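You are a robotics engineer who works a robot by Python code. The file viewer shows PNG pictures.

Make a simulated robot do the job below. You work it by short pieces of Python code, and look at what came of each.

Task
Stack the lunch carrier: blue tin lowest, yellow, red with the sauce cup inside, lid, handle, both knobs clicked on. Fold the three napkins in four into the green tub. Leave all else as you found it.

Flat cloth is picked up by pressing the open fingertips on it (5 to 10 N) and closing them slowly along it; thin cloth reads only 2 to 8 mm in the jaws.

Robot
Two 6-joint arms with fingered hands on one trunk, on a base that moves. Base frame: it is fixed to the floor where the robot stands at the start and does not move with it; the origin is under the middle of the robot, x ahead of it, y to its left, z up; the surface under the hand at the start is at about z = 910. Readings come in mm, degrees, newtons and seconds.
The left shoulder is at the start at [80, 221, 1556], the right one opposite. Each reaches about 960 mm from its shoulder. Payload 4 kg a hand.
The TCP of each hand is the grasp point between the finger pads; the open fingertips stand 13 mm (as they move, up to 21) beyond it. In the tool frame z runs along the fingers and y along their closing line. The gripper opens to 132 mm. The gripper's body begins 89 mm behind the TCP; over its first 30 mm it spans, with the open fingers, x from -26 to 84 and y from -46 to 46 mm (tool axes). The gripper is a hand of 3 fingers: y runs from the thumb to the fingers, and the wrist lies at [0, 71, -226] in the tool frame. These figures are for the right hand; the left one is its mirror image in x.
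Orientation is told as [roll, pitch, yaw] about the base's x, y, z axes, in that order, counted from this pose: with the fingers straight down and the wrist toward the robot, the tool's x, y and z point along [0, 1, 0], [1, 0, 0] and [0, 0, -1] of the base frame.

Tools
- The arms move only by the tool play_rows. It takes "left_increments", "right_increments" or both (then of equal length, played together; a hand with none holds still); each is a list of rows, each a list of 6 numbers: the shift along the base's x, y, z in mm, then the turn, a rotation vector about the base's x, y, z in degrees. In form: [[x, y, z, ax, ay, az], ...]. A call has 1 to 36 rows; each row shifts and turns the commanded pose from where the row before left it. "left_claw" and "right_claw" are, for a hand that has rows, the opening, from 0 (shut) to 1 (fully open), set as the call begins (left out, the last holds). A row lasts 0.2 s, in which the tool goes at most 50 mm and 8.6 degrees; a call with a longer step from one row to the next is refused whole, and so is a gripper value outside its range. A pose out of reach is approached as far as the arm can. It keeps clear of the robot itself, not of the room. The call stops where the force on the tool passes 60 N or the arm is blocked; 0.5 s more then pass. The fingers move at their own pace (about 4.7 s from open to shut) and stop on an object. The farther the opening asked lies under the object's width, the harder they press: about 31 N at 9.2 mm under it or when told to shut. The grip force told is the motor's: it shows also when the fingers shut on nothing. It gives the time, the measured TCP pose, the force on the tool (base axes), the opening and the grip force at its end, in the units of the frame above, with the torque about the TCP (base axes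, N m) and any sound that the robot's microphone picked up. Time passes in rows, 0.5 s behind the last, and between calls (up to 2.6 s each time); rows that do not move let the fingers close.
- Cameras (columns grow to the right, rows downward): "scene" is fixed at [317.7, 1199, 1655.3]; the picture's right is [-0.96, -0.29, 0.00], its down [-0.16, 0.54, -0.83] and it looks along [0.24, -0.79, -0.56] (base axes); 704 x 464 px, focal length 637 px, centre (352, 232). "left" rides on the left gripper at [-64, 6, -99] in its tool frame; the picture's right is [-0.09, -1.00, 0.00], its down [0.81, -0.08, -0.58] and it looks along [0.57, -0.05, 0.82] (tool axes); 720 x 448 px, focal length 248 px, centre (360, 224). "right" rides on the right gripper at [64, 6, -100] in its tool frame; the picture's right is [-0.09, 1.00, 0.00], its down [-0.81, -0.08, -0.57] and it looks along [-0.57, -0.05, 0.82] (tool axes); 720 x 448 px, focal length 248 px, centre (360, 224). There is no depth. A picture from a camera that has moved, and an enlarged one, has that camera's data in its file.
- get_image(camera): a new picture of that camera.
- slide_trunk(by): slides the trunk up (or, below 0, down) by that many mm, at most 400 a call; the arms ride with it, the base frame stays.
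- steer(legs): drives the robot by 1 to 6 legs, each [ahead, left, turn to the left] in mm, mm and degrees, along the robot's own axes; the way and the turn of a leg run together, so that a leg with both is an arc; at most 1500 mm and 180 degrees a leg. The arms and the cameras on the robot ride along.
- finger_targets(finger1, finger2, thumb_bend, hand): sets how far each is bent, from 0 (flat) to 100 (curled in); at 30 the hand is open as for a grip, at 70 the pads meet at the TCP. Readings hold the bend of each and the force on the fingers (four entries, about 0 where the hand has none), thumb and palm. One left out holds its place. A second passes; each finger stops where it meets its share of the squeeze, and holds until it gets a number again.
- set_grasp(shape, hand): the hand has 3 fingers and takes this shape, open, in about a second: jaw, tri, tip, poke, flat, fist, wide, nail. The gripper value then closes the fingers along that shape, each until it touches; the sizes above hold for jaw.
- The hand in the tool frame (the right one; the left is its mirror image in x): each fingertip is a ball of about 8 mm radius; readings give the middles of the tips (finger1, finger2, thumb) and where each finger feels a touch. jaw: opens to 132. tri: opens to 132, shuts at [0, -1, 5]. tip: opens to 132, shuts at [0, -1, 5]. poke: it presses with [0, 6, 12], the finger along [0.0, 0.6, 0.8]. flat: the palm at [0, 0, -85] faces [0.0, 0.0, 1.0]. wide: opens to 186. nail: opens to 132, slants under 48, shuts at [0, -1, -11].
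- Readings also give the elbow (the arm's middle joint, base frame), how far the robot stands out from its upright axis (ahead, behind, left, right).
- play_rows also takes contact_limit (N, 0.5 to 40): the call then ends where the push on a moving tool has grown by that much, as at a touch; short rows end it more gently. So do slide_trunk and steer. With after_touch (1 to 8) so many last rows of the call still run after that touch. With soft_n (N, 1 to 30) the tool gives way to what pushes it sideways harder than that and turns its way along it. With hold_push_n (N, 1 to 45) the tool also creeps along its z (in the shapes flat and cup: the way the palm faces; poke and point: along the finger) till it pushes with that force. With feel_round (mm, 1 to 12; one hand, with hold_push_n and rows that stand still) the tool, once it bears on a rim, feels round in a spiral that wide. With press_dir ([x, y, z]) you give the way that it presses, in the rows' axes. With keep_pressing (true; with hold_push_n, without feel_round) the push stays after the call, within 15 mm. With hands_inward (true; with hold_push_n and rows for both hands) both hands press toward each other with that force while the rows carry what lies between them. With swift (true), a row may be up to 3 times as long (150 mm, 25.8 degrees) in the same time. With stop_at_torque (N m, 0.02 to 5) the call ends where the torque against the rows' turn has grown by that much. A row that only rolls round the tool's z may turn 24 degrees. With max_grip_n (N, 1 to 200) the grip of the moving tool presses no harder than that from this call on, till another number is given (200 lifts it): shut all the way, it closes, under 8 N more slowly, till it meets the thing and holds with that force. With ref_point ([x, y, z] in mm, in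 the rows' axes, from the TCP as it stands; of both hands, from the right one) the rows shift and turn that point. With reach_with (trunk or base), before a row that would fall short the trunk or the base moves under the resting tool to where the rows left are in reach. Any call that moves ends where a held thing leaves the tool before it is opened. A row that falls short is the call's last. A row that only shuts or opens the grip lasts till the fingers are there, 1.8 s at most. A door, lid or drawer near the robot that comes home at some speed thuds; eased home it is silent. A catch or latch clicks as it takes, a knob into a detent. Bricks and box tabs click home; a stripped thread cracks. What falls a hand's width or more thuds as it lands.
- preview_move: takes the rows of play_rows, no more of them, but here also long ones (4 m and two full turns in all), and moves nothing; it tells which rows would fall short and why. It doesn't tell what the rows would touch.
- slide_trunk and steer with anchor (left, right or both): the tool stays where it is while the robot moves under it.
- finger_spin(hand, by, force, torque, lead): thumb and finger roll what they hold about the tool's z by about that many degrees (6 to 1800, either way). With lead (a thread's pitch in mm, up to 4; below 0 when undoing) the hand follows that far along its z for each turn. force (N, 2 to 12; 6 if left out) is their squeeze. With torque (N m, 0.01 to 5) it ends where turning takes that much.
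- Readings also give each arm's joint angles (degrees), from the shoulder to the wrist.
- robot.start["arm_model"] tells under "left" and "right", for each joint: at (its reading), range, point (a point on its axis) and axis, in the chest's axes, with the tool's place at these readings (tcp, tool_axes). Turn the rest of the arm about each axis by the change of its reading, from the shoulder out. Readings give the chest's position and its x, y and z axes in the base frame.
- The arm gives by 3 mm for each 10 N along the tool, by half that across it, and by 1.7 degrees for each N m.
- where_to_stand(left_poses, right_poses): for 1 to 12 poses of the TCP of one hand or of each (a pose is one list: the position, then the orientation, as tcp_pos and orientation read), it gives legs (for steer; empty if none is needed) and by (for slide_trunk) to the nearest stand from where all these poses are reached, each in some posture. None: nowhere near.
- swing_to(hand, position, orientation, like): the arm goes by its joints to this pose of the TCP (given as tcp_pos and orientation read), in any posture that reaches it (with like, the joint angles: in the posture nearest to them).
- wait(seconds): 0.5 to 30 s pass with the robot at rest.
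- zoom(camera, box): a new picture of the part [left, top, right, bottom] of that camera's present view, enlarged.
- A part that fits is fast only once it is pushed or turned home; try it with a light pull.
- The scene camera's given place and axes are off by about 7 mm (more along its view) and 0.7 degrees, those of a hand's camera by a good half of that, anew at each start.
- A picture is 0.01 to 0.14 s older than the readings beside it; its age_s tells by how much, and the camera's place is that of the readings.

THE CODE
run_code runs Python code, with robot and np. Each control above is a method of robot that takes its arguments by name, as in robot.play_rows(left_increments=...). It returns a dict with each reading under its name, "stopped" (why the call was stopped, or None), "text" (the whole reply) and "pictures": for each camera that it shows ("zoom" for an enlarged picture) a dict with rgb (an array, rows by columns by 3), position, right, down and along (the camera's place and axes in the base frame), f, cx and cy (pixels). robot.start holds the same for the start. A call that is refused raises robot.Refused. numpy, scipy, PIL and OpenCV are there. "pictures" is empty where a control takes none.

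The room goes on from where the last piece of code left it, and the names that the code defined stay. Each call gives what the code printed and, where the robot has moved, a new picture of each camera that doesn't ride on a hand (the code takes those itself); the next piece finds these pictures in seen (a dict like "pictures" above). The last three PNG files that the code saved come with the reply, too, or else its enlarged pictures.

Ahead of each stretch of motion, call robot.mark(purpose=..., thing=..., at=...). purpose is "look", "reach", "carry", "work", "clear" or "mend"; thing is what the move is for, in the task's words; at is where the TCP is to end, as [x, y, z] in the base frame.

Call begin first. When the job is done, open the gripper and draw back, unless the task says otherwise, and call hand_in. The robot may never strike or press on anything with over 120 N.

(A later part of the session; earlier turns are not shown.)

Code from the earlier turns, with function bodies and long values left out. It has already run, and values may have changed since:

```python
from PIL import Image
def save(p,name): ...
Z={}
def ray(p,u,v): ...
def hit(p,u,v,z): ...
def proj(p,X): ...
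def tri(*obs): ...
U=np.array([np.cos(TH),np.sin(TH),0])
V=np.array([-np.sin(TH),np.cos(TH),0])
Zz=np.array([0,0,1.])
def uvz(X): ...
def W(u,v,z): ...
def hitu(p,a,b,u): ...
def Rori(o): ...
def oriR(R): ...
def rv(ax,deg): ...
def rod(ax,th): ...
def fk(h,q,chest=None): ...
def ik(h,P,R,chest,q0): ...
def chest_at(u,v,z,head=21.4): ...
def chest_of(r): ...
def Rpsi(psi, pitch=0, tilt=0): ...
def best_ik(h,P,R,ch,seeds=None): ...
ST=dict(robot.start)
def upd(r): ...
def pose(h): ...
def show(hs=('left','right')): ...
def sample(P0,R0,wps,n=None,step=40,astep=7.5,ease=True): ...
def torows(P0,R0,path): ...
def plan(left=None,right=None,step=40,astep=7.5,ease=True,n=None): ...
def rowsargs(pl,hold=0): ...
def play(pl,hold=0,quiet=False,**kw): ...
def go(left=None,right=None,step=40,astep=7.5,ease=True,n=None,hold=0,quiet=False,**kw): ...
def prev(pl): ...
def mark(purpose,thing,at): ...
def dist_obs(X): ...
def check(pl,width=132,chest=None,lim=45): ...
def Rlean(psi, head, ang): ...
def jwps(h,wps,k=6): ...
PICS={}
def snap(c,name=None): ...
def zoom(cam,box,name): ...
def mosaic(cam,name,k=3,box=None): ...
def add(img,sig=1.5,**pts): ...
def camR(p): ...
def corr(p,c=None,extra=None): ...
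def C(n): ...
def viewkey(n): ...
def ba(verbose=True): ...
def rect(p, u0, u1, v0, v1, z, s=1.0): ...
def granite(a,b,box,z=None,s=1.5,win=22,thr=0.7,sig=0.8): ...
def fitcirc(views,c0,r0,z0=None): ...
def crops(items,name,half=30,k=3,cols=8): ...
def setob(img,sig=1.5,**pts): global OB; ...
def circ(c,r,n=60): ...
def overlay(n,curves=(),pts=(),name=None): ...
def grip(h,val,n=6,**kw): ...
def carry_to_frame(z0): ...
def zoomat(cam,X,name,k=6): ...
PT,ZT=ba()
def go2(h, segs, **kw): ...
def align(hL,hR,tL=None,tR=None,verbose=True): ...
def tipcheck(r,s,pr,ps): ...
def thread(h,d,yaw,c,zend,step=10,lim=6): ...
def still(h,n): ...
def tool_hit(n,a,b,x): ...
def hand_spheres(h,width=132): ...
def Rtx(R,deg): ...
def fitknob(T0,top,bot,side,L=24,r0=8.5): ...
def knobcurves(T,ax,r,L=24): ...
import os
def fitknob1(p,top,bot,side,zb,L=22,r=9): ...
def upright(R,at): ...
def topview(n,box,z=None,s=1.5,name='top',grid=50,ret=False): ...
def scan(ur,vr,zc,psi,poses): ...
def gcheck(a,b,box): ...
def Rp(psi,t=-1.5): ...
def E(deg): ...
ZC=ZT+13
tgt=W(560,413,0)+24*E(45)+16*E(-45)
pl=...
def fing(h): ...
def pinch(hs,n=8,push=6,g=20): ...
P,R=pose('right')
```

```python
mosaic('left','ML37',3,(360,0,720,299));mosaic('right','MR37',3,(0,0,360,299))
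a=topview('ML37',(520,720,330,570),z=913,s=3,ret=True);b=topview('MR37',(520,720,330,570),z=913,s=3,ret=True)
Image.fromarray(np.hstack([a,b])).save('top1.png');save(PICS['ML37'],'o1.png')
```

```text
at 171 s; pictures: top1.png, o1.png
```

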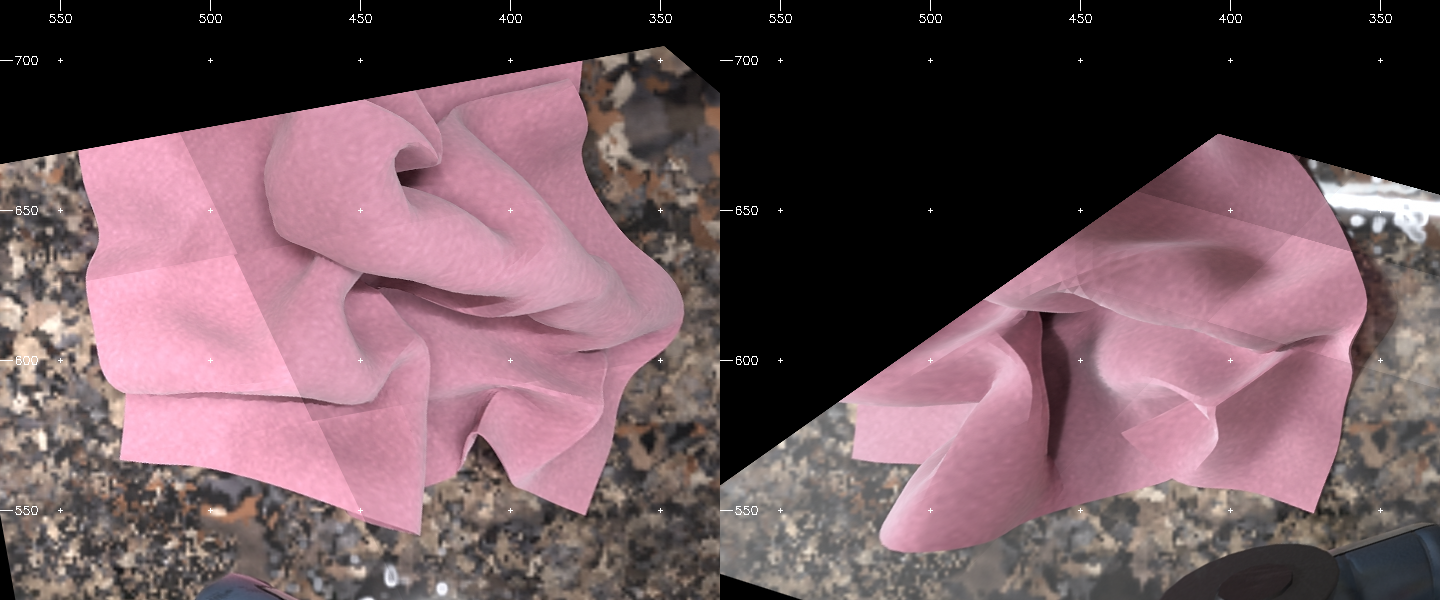

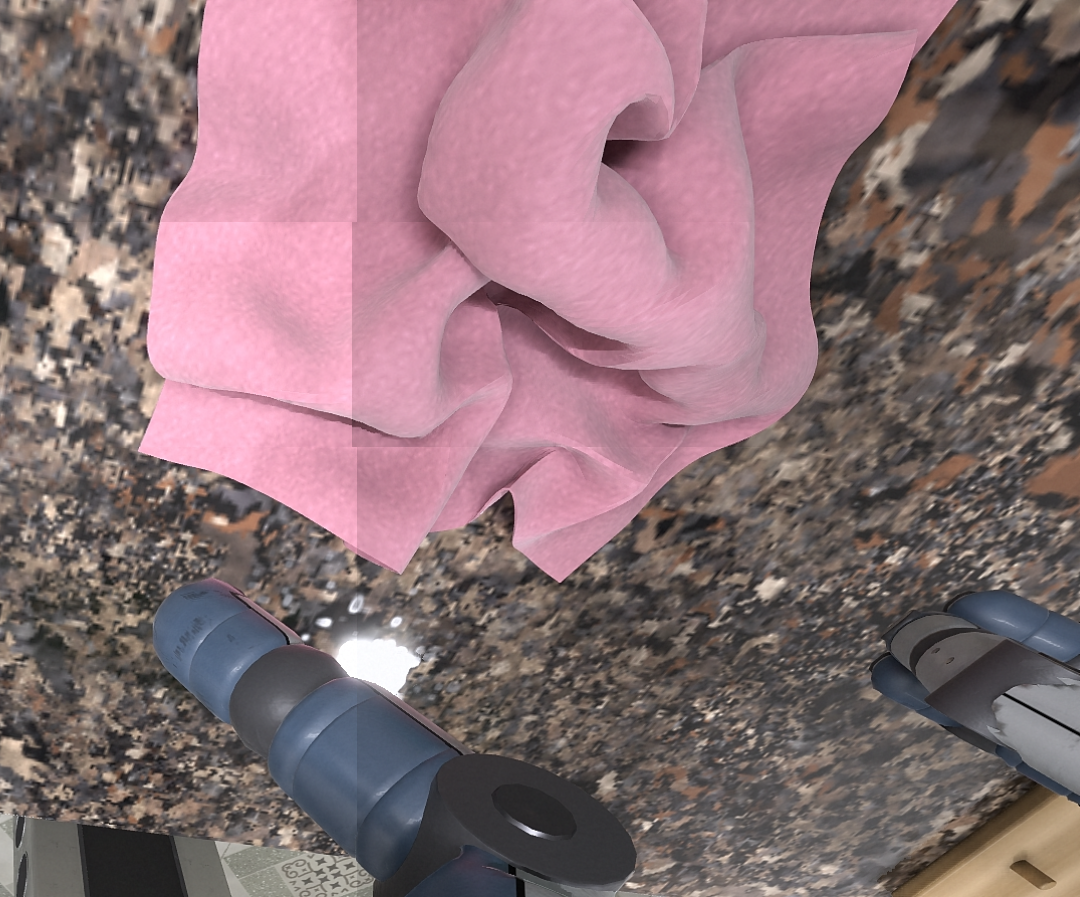

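```python
def press(d,push=8,zc=None):
    # d: hand -> (xy target, R); comes down to a touch, then builds the push
    go(**{h:[(np.r_[p[:2],(zc or ZC)-4],R)] for h,(p,R) in d.items()},step=3.5,ease=False,contact_limit=4,quiet=True)
    kw={h+'_increments':[[0]*6]*4 for h in d}
    upd(robot.play_rows(hold_push_n=push,**kw));show(list(d))
mark('mend','pink napkin',W(578,408,925))
tgt=W(578,408,0);Rr=Rp(-105,-2)
go(right=[(W(570,335,965),Rp(-102)),(tgt+W(-2,-12,960),Rr),(tgt+Zz*940,Rr)],step=16,right_claw=0.38)
press({'right':(tgt,Rr)});fing('right')
zoomat('right',pose('right')[0]-Zz*10,'R38z',2.2)
pinch(['right'],n=12,push=8,g=7)
zoomat('right',pose('right')[0]-Zz*10,'R39z',2.2);zoomat('left',pose('right')[0]-Zz*0,'L39z',4)
```

```text
right uvz [578.3 408.  940.4] tilt,pitch,psi [  -0.1   -2.5 -104.8] F [0.6 0.5 0.9] T [-7. 11.  4.] w 51.5 gf 0.0 q [-31, 25, 0, 60, 30, -60, 125]
right uvz [579.  408.7 925.6] tilt,pitch,psi [   0.4   -1.3 -105.3] F [-0.2 -0.2  6.9] T [20. -8.  1.] w 50.2 gf 0.0 q [-30, 26, 0, 56, 32, -56, 123]
right ff [0.1, 0.0, 0.0, 0.0, 0.0, 0.1] tips [[12.3, 32.8, 4.6], [-12.0, 32.5, 5.0], [-0.3, -34.5, 4.5]] touch [[6.9, 12.5, 4.2], [-7.0, 11.9, 4.5], [-0.6, -3.3, 3.2]]
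right uvz [579.5 409.5 925.2] tilt,pitch,psi [   0.4   -1.6 -105.3] F [0.3 1.4 7.8] T [ 1. -6.  0.] w 0.0 gf 7.0 q [-31, 26, 0, 56, 31, -56, 123]
right ff [0.0, 0.0, 0.1, 0.0, 0.1, 0.0] tips [[12.1, 3.8, 6.3], [-12.2, 5.5, 4.9], [-0.1, -10.7, 4.0]] touch [[6.9, 12.5, 4.2], [-7.0, 11.9, 4.5], [-0.6, -3.3, 3.2]]
at 182 s; pictures: scene, R38z.png, R39z.png, L39z.png
```

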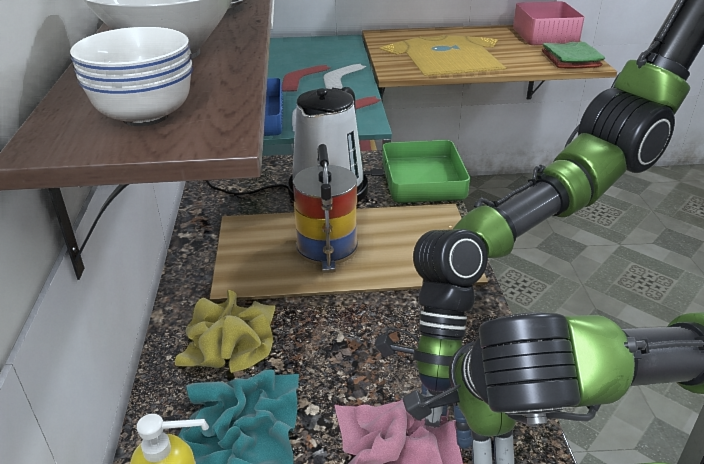

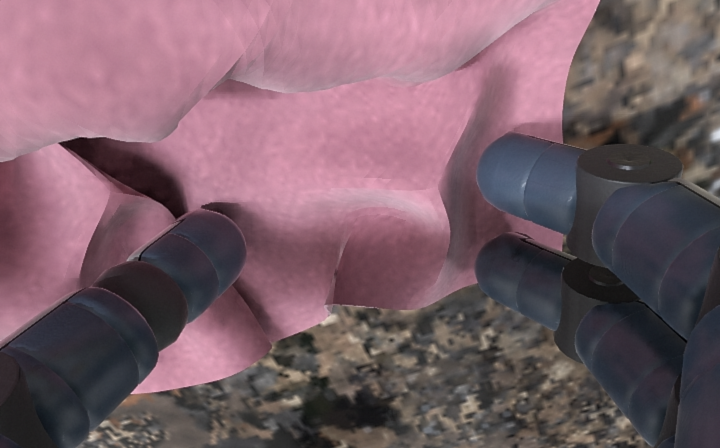

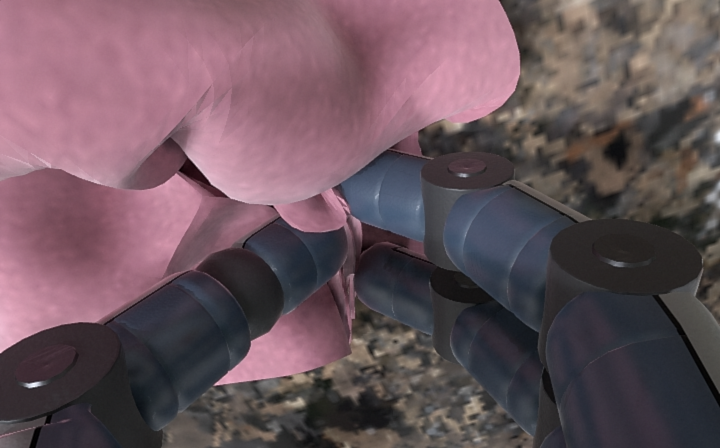

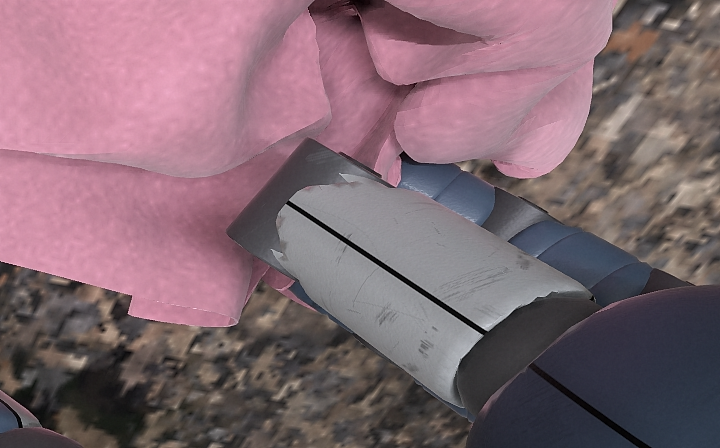

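```python
mark('work','pink napkin',W(560,330,960))
P,R=pose('right')
go(right=[(P+W(-1,-2,12),R),(P+W(-8,-25,32),R),(W(562,340,962),Rp(-98))],step=10,max_grip_n=10);fing('right')
zoomat('right',pose('right')[0]-Zz*10,'R40z',2);snap('left','L40')
```

```text
right uvz [560.4 338.4 958.2] tilt,pitch,psi [ -0.2  -1.9 -98.1] F [-0.1  0.9 -1.1] T [-12.   0.   1.] w 0.0 gf 10.4 q [-24, 17, 0, 75, 34, -73, 117]
right ff [0.1, 0.0, 0.1, 0.0, 0.0, 0.0] tips [[12.3, 3.7, 5.5], [-12.2, 5.5, 4.9], [-0.1, -10.7, 4.0]] touch [[6.9, 12.5, 4.2], [-7.0, 11.9, 4.5], [-0.6, -3.3, 3.2]]
at 185 s; pictures: scene, R40z.png, L40.png
```

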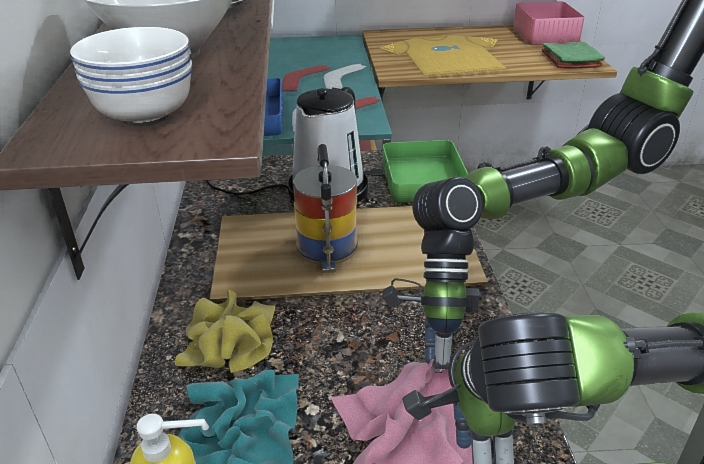

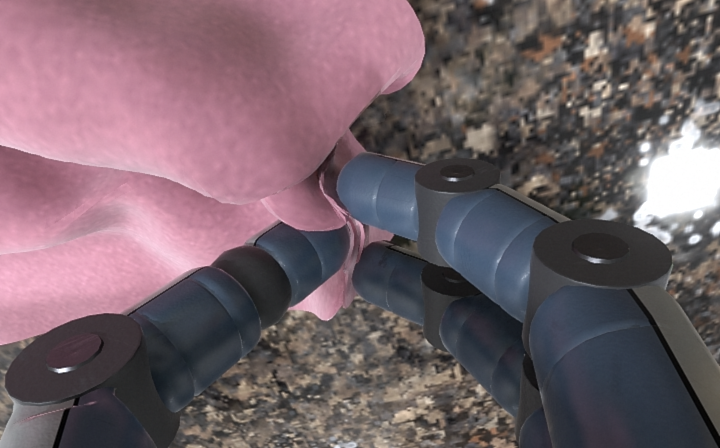

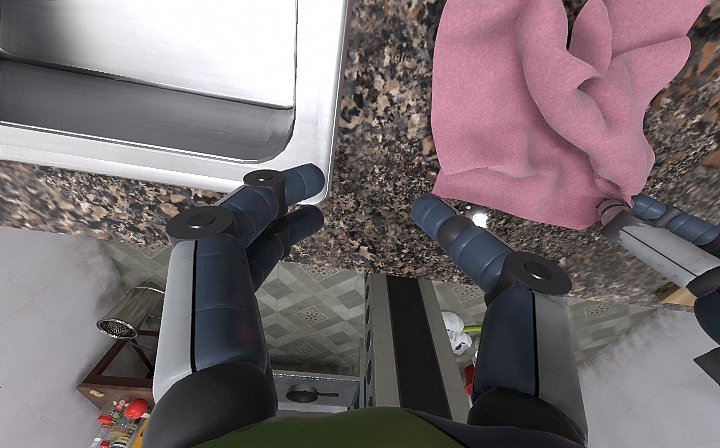

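```python
mosaic('left','ML41',3,(360,0,720,299));mosaic('right','MR41',3,(0,0,480,448))
a=topview('ML41',(470,700,310,550),z=913,s=3,ret=True);b=topview('MR41',(470,700,310,550),z=913,s=3,ret=True)
Image.fromarray(np.hstack([a,b])).save('top1.png')
```

```text
at 185 s; pictures: top1.png
```

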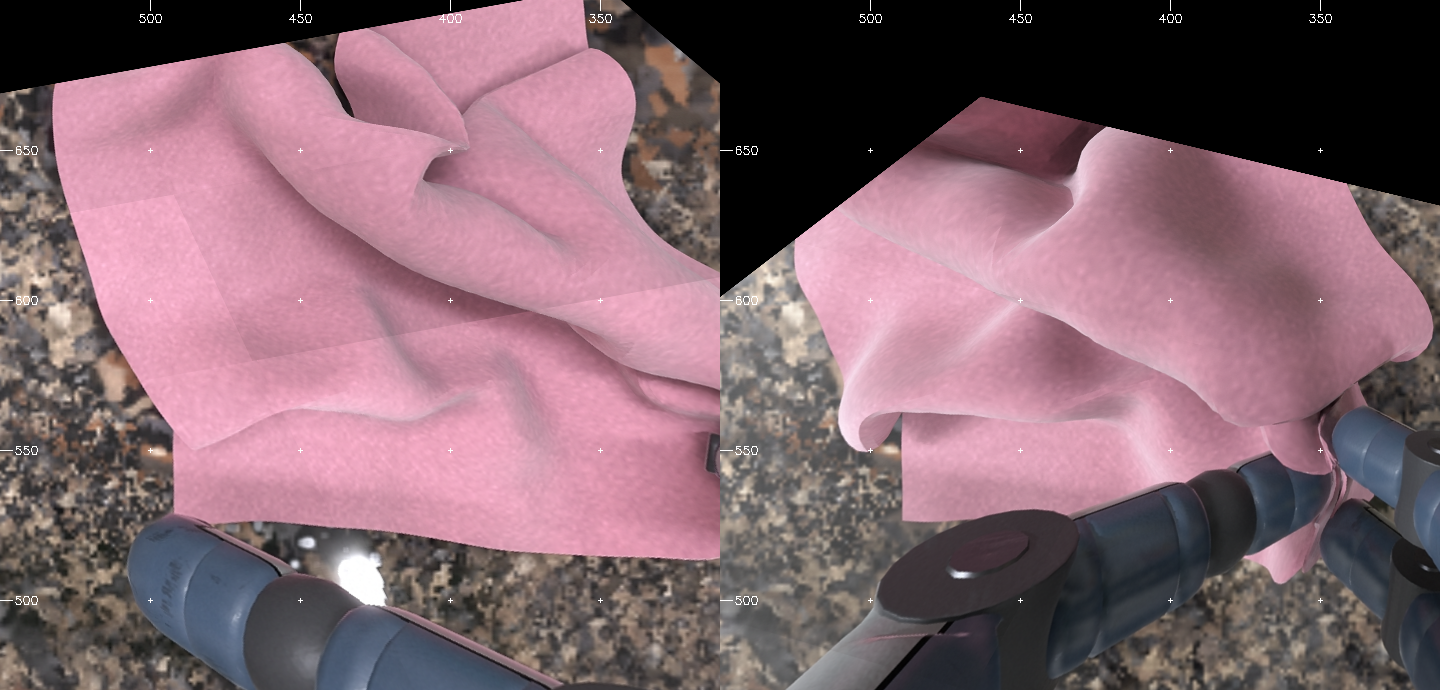

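```python
tgt=W(538,455,0);Rl=Rp(93,-2);P,R=pose('right')
mark('reach','pink napkin',tgt+Zz*925)
pl=plan(left=[(W(545,520,1000),Rl),(W(524,468,955),Rl),(W(524,456,934),Rl),(tgt+Zz*931,Rl)],right=[(P+W(0,0,-6),Rlean(-98,82,26))],step=13,astep=4)
pl['right']=sample(P,R,[(P+W(0,0,-6),Rlean(-98,82,26))],5)+[pl['right'][-1]]*(len(pl['left'])-5)
check(pl,44);t=robot.preview_move(**rowsargs(pl))['text'];print(t.split('\n')[0])
play(pl,left_claw=0.35)
press({'left':(tgt,Rl)});fing('left')
zoomat('left',pose('left')[0]-Zz*10,'L42z',2.2)
mark('work','pink napkin',pose('left')[0])
pinch(['left'],n=12,push=8,g=7)
zoomat('left',pose('left')[0]-Zz*10,'L43z',2.2);snap('right','R43')
```

```text
left 15 rows; joint margin 8 err 0.0 q [0, 8, 0, 82, 38, -88, 93] {'counter': (5, 14, 10)}
right 15 rows; joint margin 44 err 0.0 q [-13, 12, 0, 71, 67, -69, 92] {'counter': (15, 14, 5)}
every row is in reach
left uvz [538.1 454.6 931.1] tilt,pitch,psi [-0.1 -2.  93.1] F [-0.9  0.8  0.7] T [-12. -14.  -1.] w 47.0 gf 0.0 q [0, 7, 0, 84, 38, -88, 93]
right uvz [560.7 337.7 951.8] tilt,pitch,psi [  0.1  26.2 -97.8] F [-1.3  2.5 -1.5] T [-22. -19. -18.] w 0.0 gf 10.2 q [-13, 11, 0, 72, 67, -69, 92]
left uvz [538.5 454.8 925.7] tilt,pitch,psi [-0.2 -1.6 93.1] F [-1.3 -0.5  5.9] T [-16.  -5.  -2.] w 46.5 gf 0.1 q [0, 8, 0, 82, 38, -87, 92]
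left ff [0.0, 0.1, 0.0, 0.0, 0.0, 0.1] tips [[-12.1, 31.2, 4.9], [12.3, 30.6, 4.9], [1.0, -32.1, 4.5]] touch [[-8.2, 10.4, 3.9], [7.4, 9.1, 3.9], [-0.4, -3.9, 4.2]]
left uvz [538.5 454.3 924.3] tilt,pitch,psi [-0.2 -1.8 93.1] F [-0.3 -3.8  8.6] T [4. 1. 0.] w 0.0 gf 6.8 q [0, 8, 0, 82, 38, -87, 92]
left ff [0.1, 0.0, 0.1, 0.0, 0.0, 0.1] tips [[-12.4, 2.1, 4.5], [12.2, 1.7, 4.7], [0.2, -9.5, 3.1]] touch [[-8.2, 10.4, 3.9], [7.4, 9.1, 3.9], [-0.4, -3.9, 4.2]]
at 196 s; pictures: scene, L42z.png, L43z.png, R43.png
```

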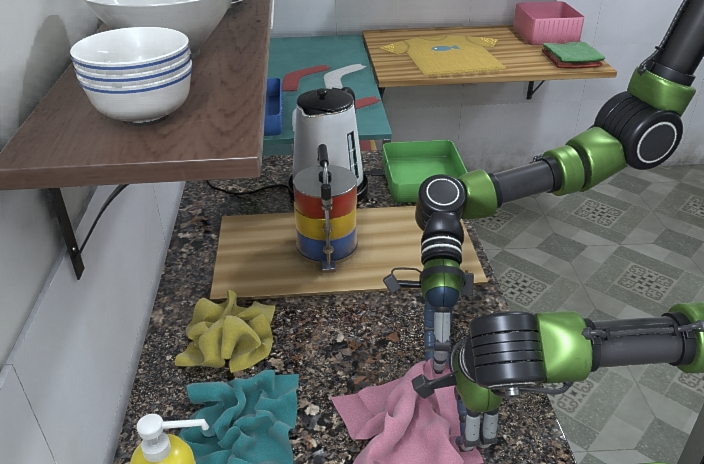

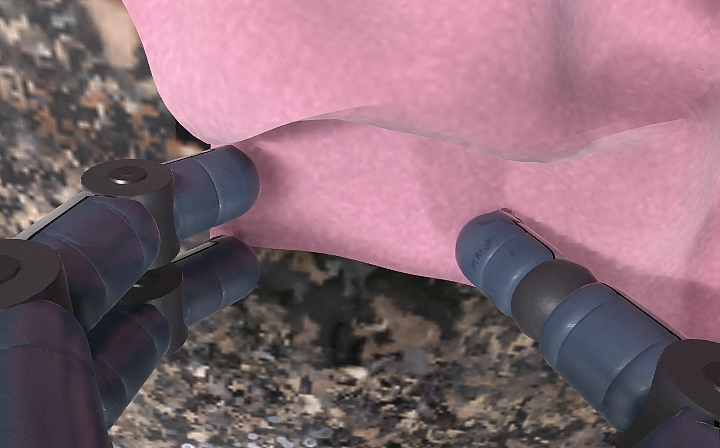

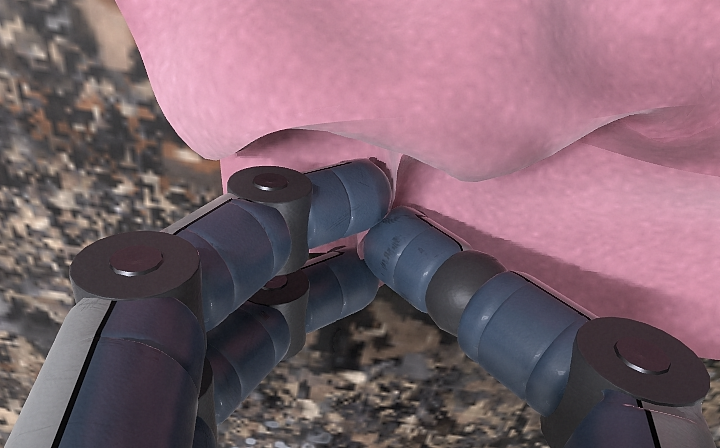

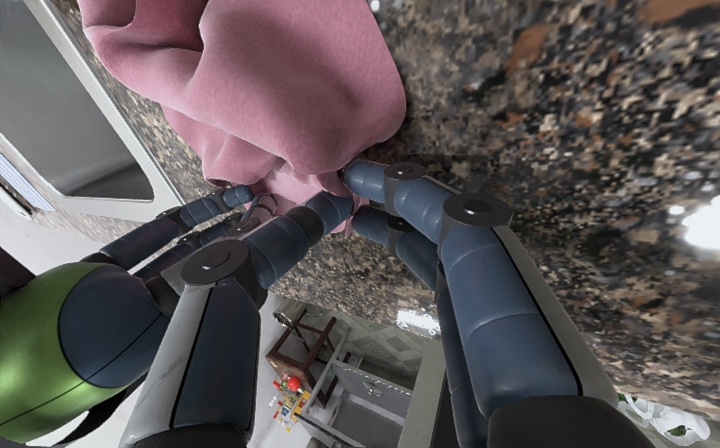

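```python
P,R=pose('left');PR,RR_=pose('right')
go(left=[(P+W(0,-2,8),R),(P+W(0,-3,28),R)],right=[(PR+W(-6,3,2),RR_)],step=6,max_grip_n=10);fing('left')
zoomat('left',pose('left')[0]-Zz*10,'L44z',2.2);zoomat('right',pose('left')[0]-Zz*10,'R44z',4)
```

```text
left uvz [537.8 452.8 949. ] tilt,pitch,psi [-0.1 -2.  93.1] F [ 0.1  0.3 -0.6] T [-5.  1. -2.] w 0.0 gf 10.2 q [0, 7, 0, 87, 38, -90, 96]
right uvz [554.8 341.3 954.3] tilt,pitch,psi [  0.1  26.2 -97.7] F [-1.   1.9 -0.7] T [-19. -16. -14.] w 0.0 gf 9.3 q [-14, 10, 0, 74, 67, -69, 93]
left ff [0.1, 0.0, 0.0, 0.0, 0.1, 0.1] tips [[-12.4, 2.1, 4.5], [12.2, 1.7, 4.7], [-0.4, -8.7, 2.6]] touch [[-8.2, 10.4, 3.9], [7.4, 9.1, 3.9], [-0.4, -3.9, 4.2]]
at 198 s; pictures: scene, L44z.png, R44z.png
```

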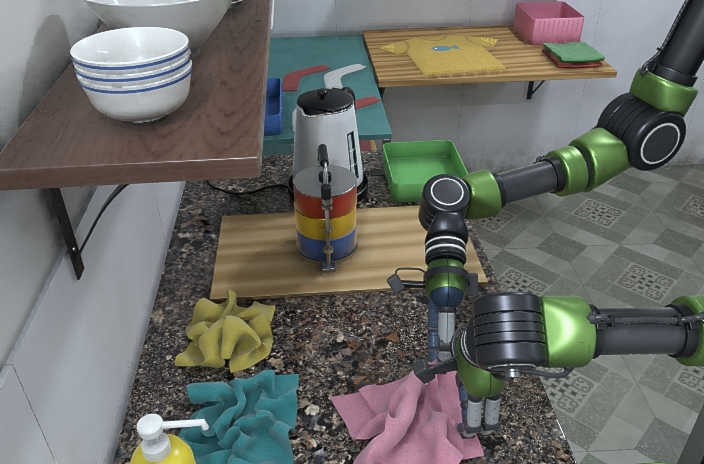

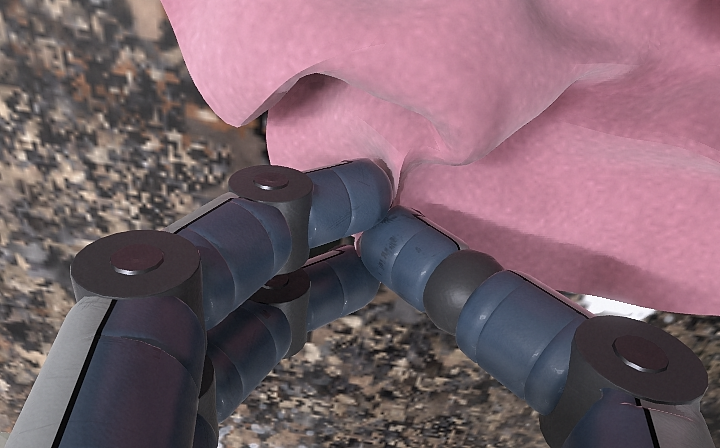

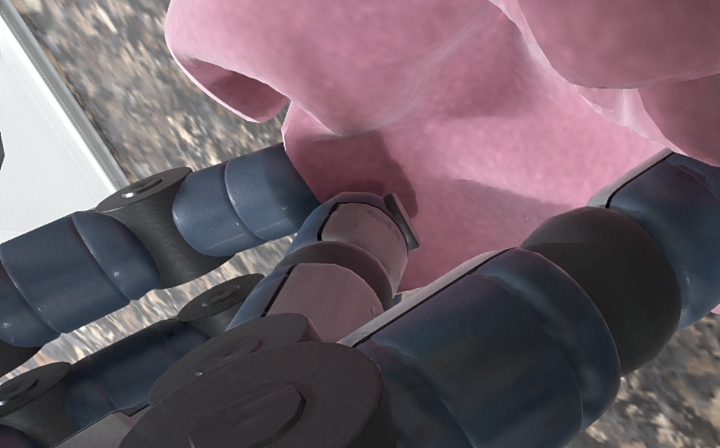

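```python
def Rh(h,psi=95,out=15,fwd=0):
    sg=1 if h=='left' else -1
    return rv(V,-fwd)@rv(U,-sg*out)@Rpsi(sg*psi)
print(uvz(Rh('left',95,15,10)[:,2])*100,uvz(Rh('right',95,15,10)[:,2])*100)
def both(pts,D,psi=95,out=15):
    # pts: (u,vc,z,fwd)
    return dict(left=[(W(u,v+D/2,z),Rh('left',psi,out,f)) for u,v,z,f in pts],right=[(W(u,v-D/2,z),Rh('right',psi,out,f)) for u,v,z,f in pts])
mark('work','pink napkin',W(560,390,1150))
pl=plan(**both([(550,390,985,0),(575,365,1070,5),(585,335,1150,12)],114),step=18,astep=4)
check(pl,2);t=robot.preview_move(**rowsargs(pl))['text'];print(t.split('\n')[0])
if 'every row' in t:
    play(pl,hold=2);fing('left');fing('right')
    snap('left','L45');snap('right','R45')
```

```text
[ 16.8 -25.9 -95.1] [ 16.8  25.9 -95.1]
left 16 rows; joint margin 18 err 0.0 q [0, 13, 0, 107, 55, -97, 109] {'counter': (26, 0, 10)}
right 16 rows; joint margin 24 err 0.0 q [-10, 14, 0, 105, 51, -91, 113] {'counter': (29, 0, 5)}
every row is in reach
left uvz [ 585.2  391.6 1150.2] tilt,pitch,psi [-10.8  15.8  91.8] F [-1.4 -0.3 -0.6] T [ -1. -20.   9.] w 0.0 gf 10.1 q [0, 12, 0, 108, 55, -97, 110]
right uvz [ 585.   277.4 1149.8] tilt,pitch,psi [ 11.   15.6 -91.9] F [-1.7  2.6 -0.2] T [-40. -24. -21.] w 0.0 gf 10.0 q [-10, 14, 0, 106, 51, -91, 113]
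left ff [0.0, 0.1, 0.0, 0.0, 0.0, 0.0] tips [[-12.0, 3.0, 3.8], [12.2, 1.7, 4.7], [0.9, -7.7, 3.5]] touch [[-8.2, 10.4, 3.9], [7.4, 9.1, 3.9], [-0.4, -3.9, 4.2]]
right ff [0.1, 0.1, 0.0, 0.0, 0.0, 0.0] tips [[11.5, 2.9, 5.1], [-11.8, 3.9, 4.8], [-0.4, -9.6, 3.9]] touch [[6.9, 12.5, 4.2], [-7.0, 11.9, 4.5], [-0.6, -3.3, 3.2]]
at 202 s; pictures: scene, L45.png, R45.png
```

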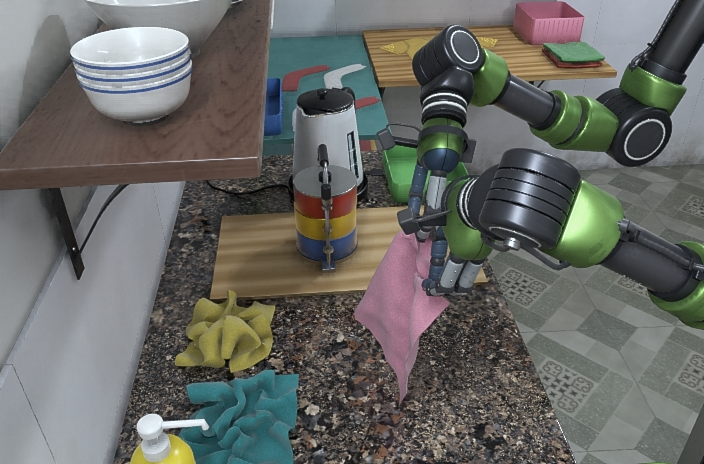

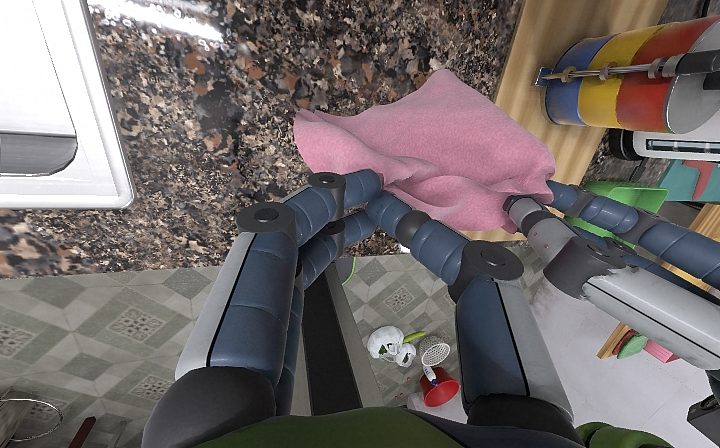

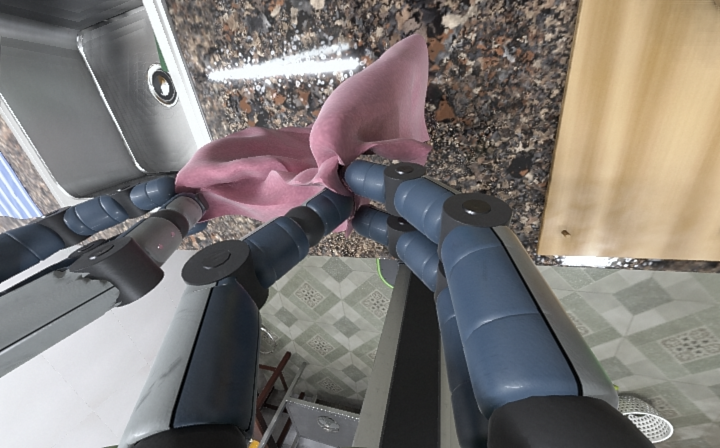

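```python
zoom('left',[260,40,600,250],'L45z');zoom('right',[140,20,480,240],'R45z');zoom('scene',[300,200,520,420],'S45z')
for n in('L45z','R45z','S45z'):PICS[n]=Z[n]
S45=snap('scene','S45')
print('far right corner',[ (uvz(x[0]),x[1]) for x in [tri((C('S45'),355,315),(C('R45'),423,29),(C('L45'),441,69))]])
print('far left corner',[ (uvz(x[0]),x[1]) for x in [tri((C('S45'),401,403),(C('L45'),297,110))]])
os.remove('S45.png')
```

```text
far right corner [(array([680.5, 259.4, 982.1]), array([4.5, 3.5, 5.1]))]
far left corner [(array([625. , 413.3, 957.6]), array([1.8, 1.8]))]
at 205 s; pictures: L45z.png, R45z.png, S45z.png
```

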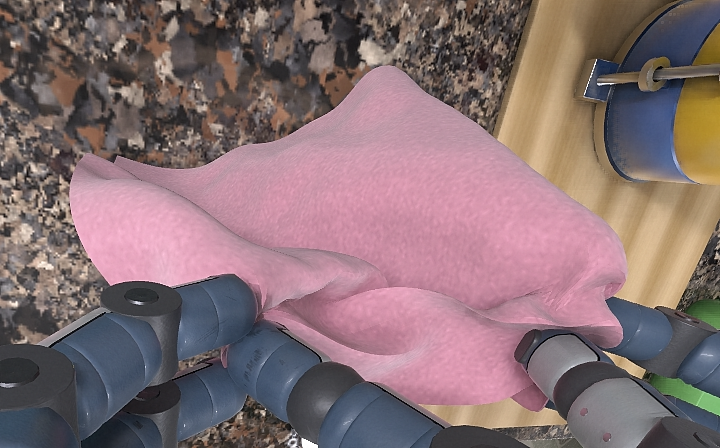

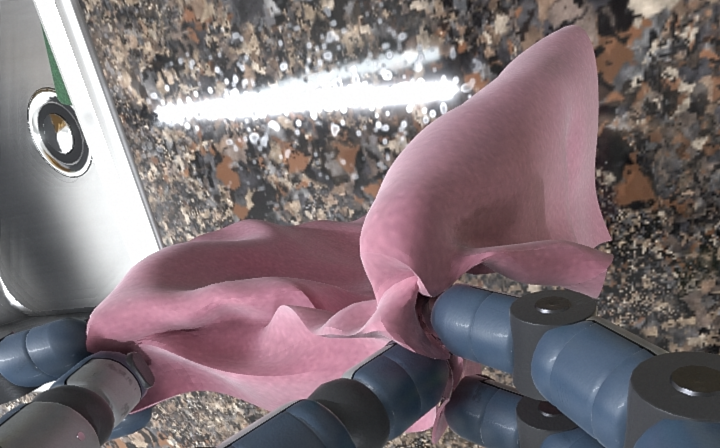

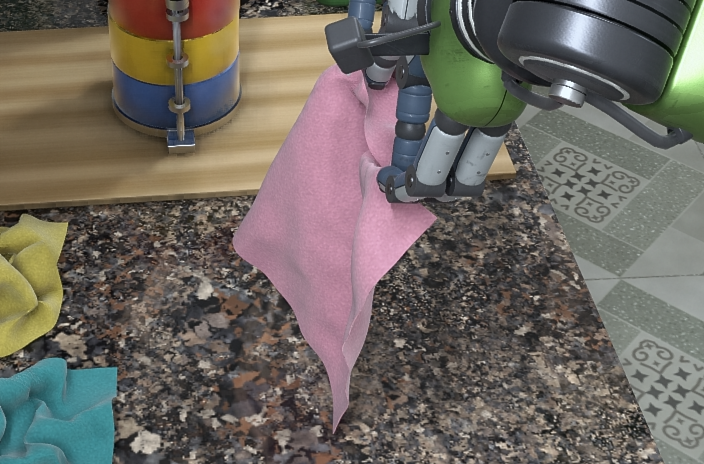

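```python
mark('work','pink napkin',W(490,385,930))
pl=plan(**both([(670,328,1140,14),(700,325,1105,14),(670,325,1055,10),(590,325,990,4),(520,325,945,0),(490,325,931,0)],117,psi=93,out=13),step=18,astep=4)
check(pl,2);t=robot.preview_move(**rowsargs(pl))['text'];print(t.split('\n')[0])
if 'every row' in t:
    play(pl,hold=1)
    snap('left','L46');snap('right','R46')
```

```text
left 24 rows; joint margin 18 err 0.0 q [-2, 1, 0, 87, 53, -84, 92] {'counter': (4, 23, 0)}
right 24 rows; joint margin 24 err 0.0 q [-10, 2, 0, 85, 53, -79, 96] {'counter': (4, 23, 5)}
every row is in reach
left uvz [489.8 383.5 931.4] tilt,pitch,psi [ 0.4 12.6 92.9] F [-0.3 -0.6  0.6] T [13. -6.  4.] w 0.0 gf 9.3 q [-3, 0, 0, 88, 53, -84, 92]
right uvz [490.  267.  931.8] tilt,pitch,psi [ -0.6  13.1 -93.3] F [-0.5  1.4  0.1] T [-20.  -8.  -2.] w 0.0 gf 10.1 q [-10, 2, 0, 86, 53, -79, 96]
at 211 s; pictures: scene, L46.png, R46.png
```

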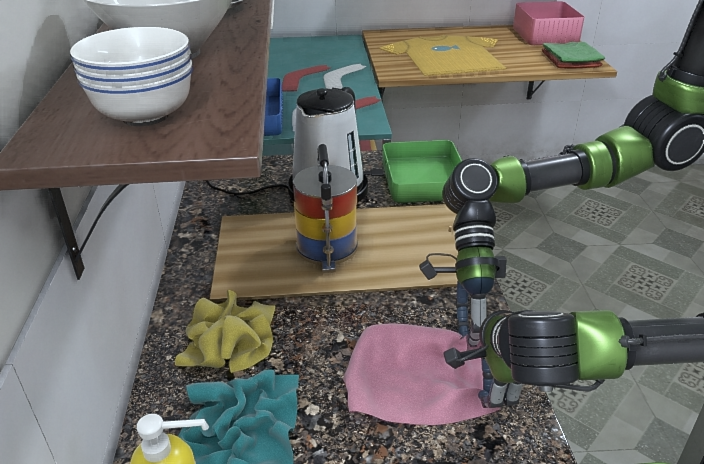

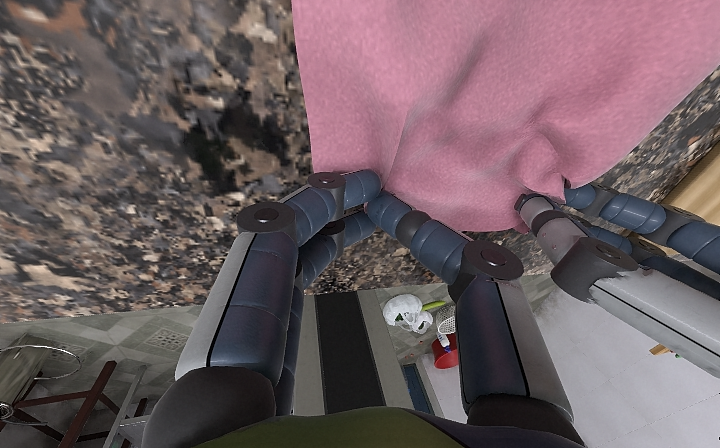

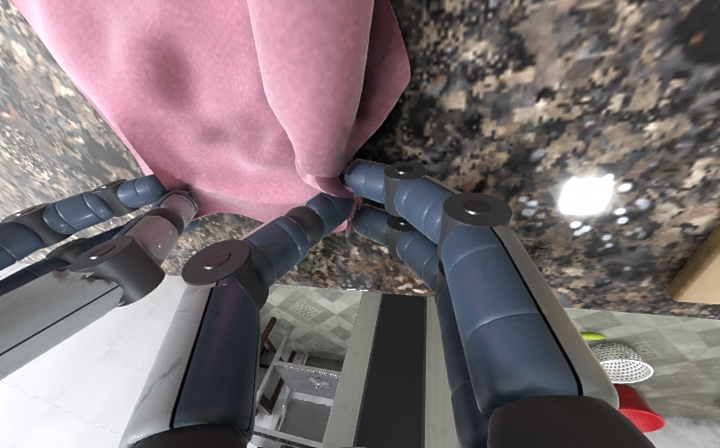

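```python
P,R=pose('right')
mark('clear','pink napkin',W(500,215,985))
path=sample(P,R,[(P+W(0,-22,-2),Rh('right',93,6))],5,ease=False);P1,R1=path[-1]
path+=sample(P1,R1,[(P1+W(0,-14,10),Rh('right',92,3)),(W(500,215,985),Rp(-92,-2))],None,14)
play({'right':path},right_claw=0.36)
mosaic('right','MR47',2,(0,0,720,300));mosaic('scene','MS47',3,(300,280,560,464))
a=topview('MS47',(430,730,160,460),z=913,s=2.3,ret=True);b=topview('MR47',(430,730,160,460),z=913,s=2.3,ret=True)
Image.fromarray(np.hstack([a,b])).save('top1.png')
```

```text
right uvz [500.  214.8 984.7] tilt,pitch,psi [ -0.1  -2.  -91.9] F [-0.3  1.  -0.4] T [-15.  -6.  -1.] w 46.2 gf 0.1 q [-11, 3, 0, 97, 37, -91, 106]
at 214 s; pictures: scene, top1.png
```

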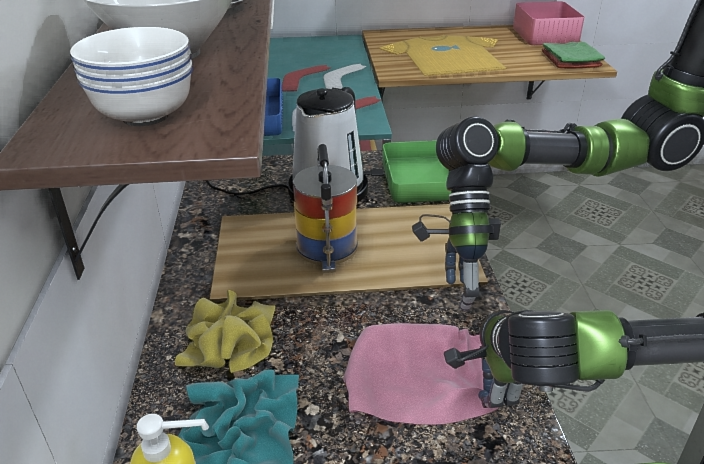

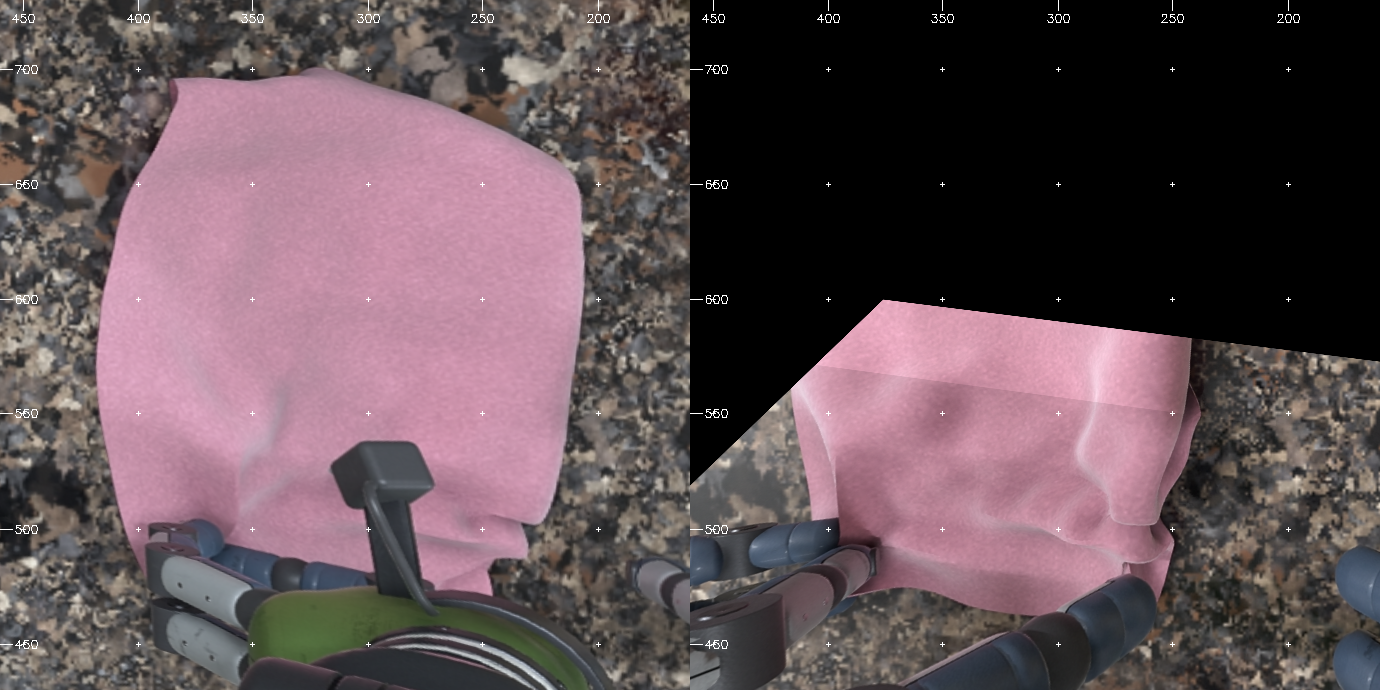

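```python
zoom('right',[90,0,390,200],'R47z');PICS['R47z']=Z['R47z']
zoom('left',[380,0,720,240],'L47z');PICS['L47z']=Z['L47z']
zoom('scene',[330,305,510,430],'S47z');PICS['S47z']=Z['S47z']
```

```text
at 214 s; pictures: R47z.png, L47z.png, S47z.png
```

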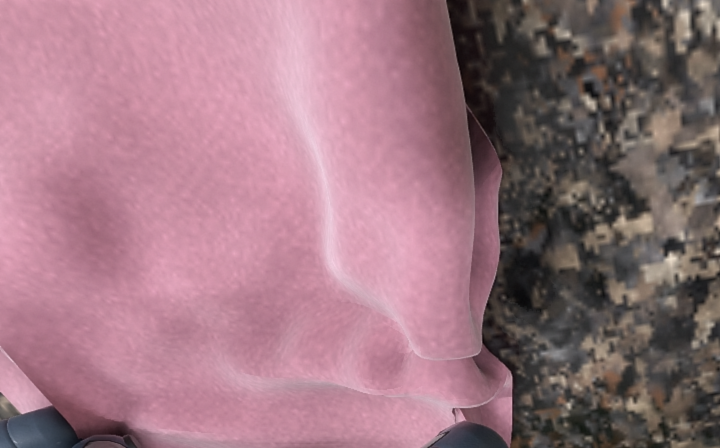

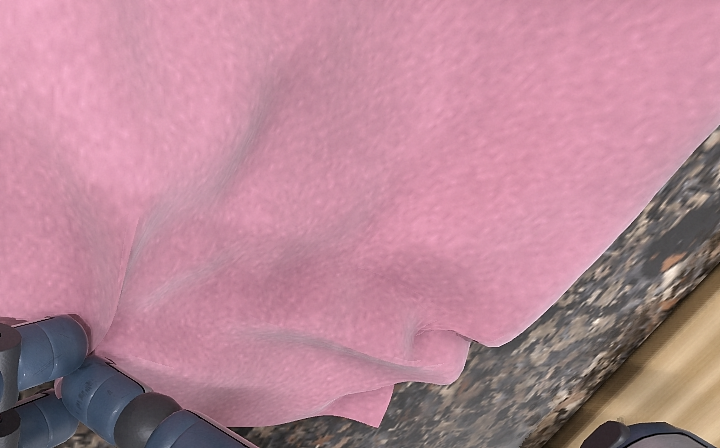

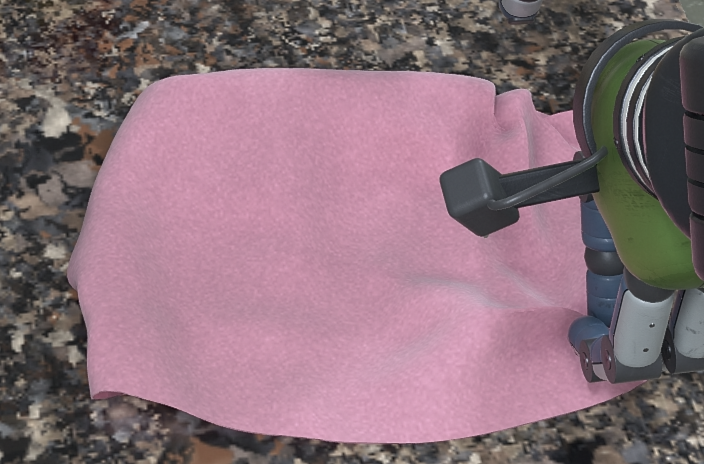

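```python
zoomat('left',W(478,262,915),'L48z',5);zoomat('right',W(478,262,915),'R48z',4)
l=C('L47z');print([uvz(hit(l,a,b,913)) for a,b in[(379,427),(332,416),(393,383),(250,427),(460,382)]])
```

```text
[array([459.9, 238.5, 913. ]), array([466. , 266.1, 913. ]), array([481.1, 246.4, 913. ]), array([461.6, 301.5, 913. ]), array([481.6, 212.3, 913. ])]
at 214 s; pictures: L48z.png, R48z.png
```

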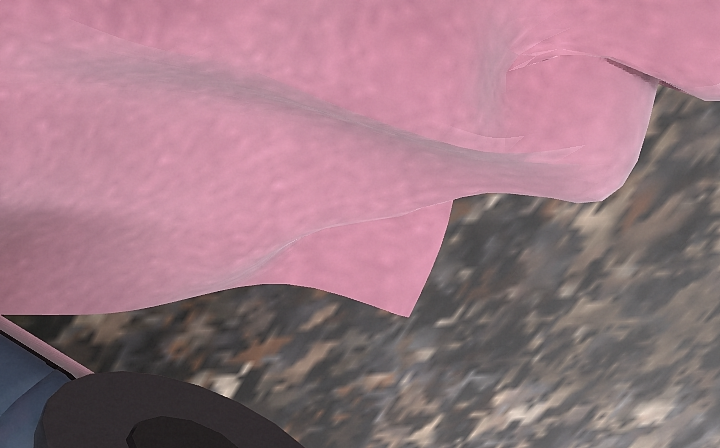

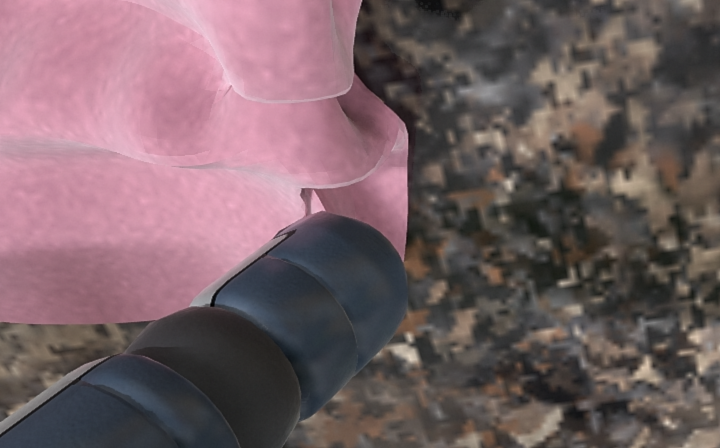

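```python
mark('work','pink napkin',W(445,225,931))
Rr=Rh('right',90,10);PL_,RL_=pose('left')
pl=plan(right=[(W(470,255,965),Rr),(W(461,279,948),Rr),(W(461,280,939),Rr)],left=[(PL_+Zz*1,Rh('left',93,24))],step=14,astep=4)
play(pl)
go(right=[(W(461,280,927),Rr)],step=3,ease=False,contact_limit=4)
zoomat('right',W(472,252,915),'R49z',2.5)
P,R=pose('right')
play(plan(right=[(P+W(-12,-58,0),R)],step=6,ease=False),hold_push_n=6,press_dir=[0,0,-1])
zoomat('right',pose('right')[0],'R50z',1.6);snap('left','L50')
```

```text
left uvz [489.9 384.1 931.7] tilt,pitch,psi [ 1.6 24.2 93.2] F [-0.9 -0.5 -0.4] T [  3. -12.   8.] w 0.0 gf 10.2 q [3, 1, 0, 82, 64, -88, 85]
right uvz [460.3 280.6 938.7] tilt,pitch,psi [ -0.1   9.9 -90.2] F [-0.7  1.9  0.5] T [-32.  -9.  -1.] w 46.2 gf 0.0 q [-15, -2, 0, 92, 49, -79, 100]
STOPPED stopped in row 4 (right hand): the force on the tool changed by as much as was asked; the commanded pose now lies on the row's line, as far along as the tool got
right uvz [461.2 279.7 930. ] tilt,pitch,psi [ -0.1   9.9 -89.7] F [ 0.9  0.1 -0.5] T [ 3. 13.  2.] w 47.0 gf 0.0 q [-15, -1, 0, 90, 49, -79, 98]
right uvz [450.7 223.2 929.8] tilt,pitch,psi [  0.1   9.8 -89.6] F [0.9 3.5 7.4] T [-21.   6.   2.] w 47.8 gf 0.1 q [-6, -4, 0, 93, 50, -85, 92]
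at 220 s; pictures: scene, R49z.png, R50z.png, L50.png
```

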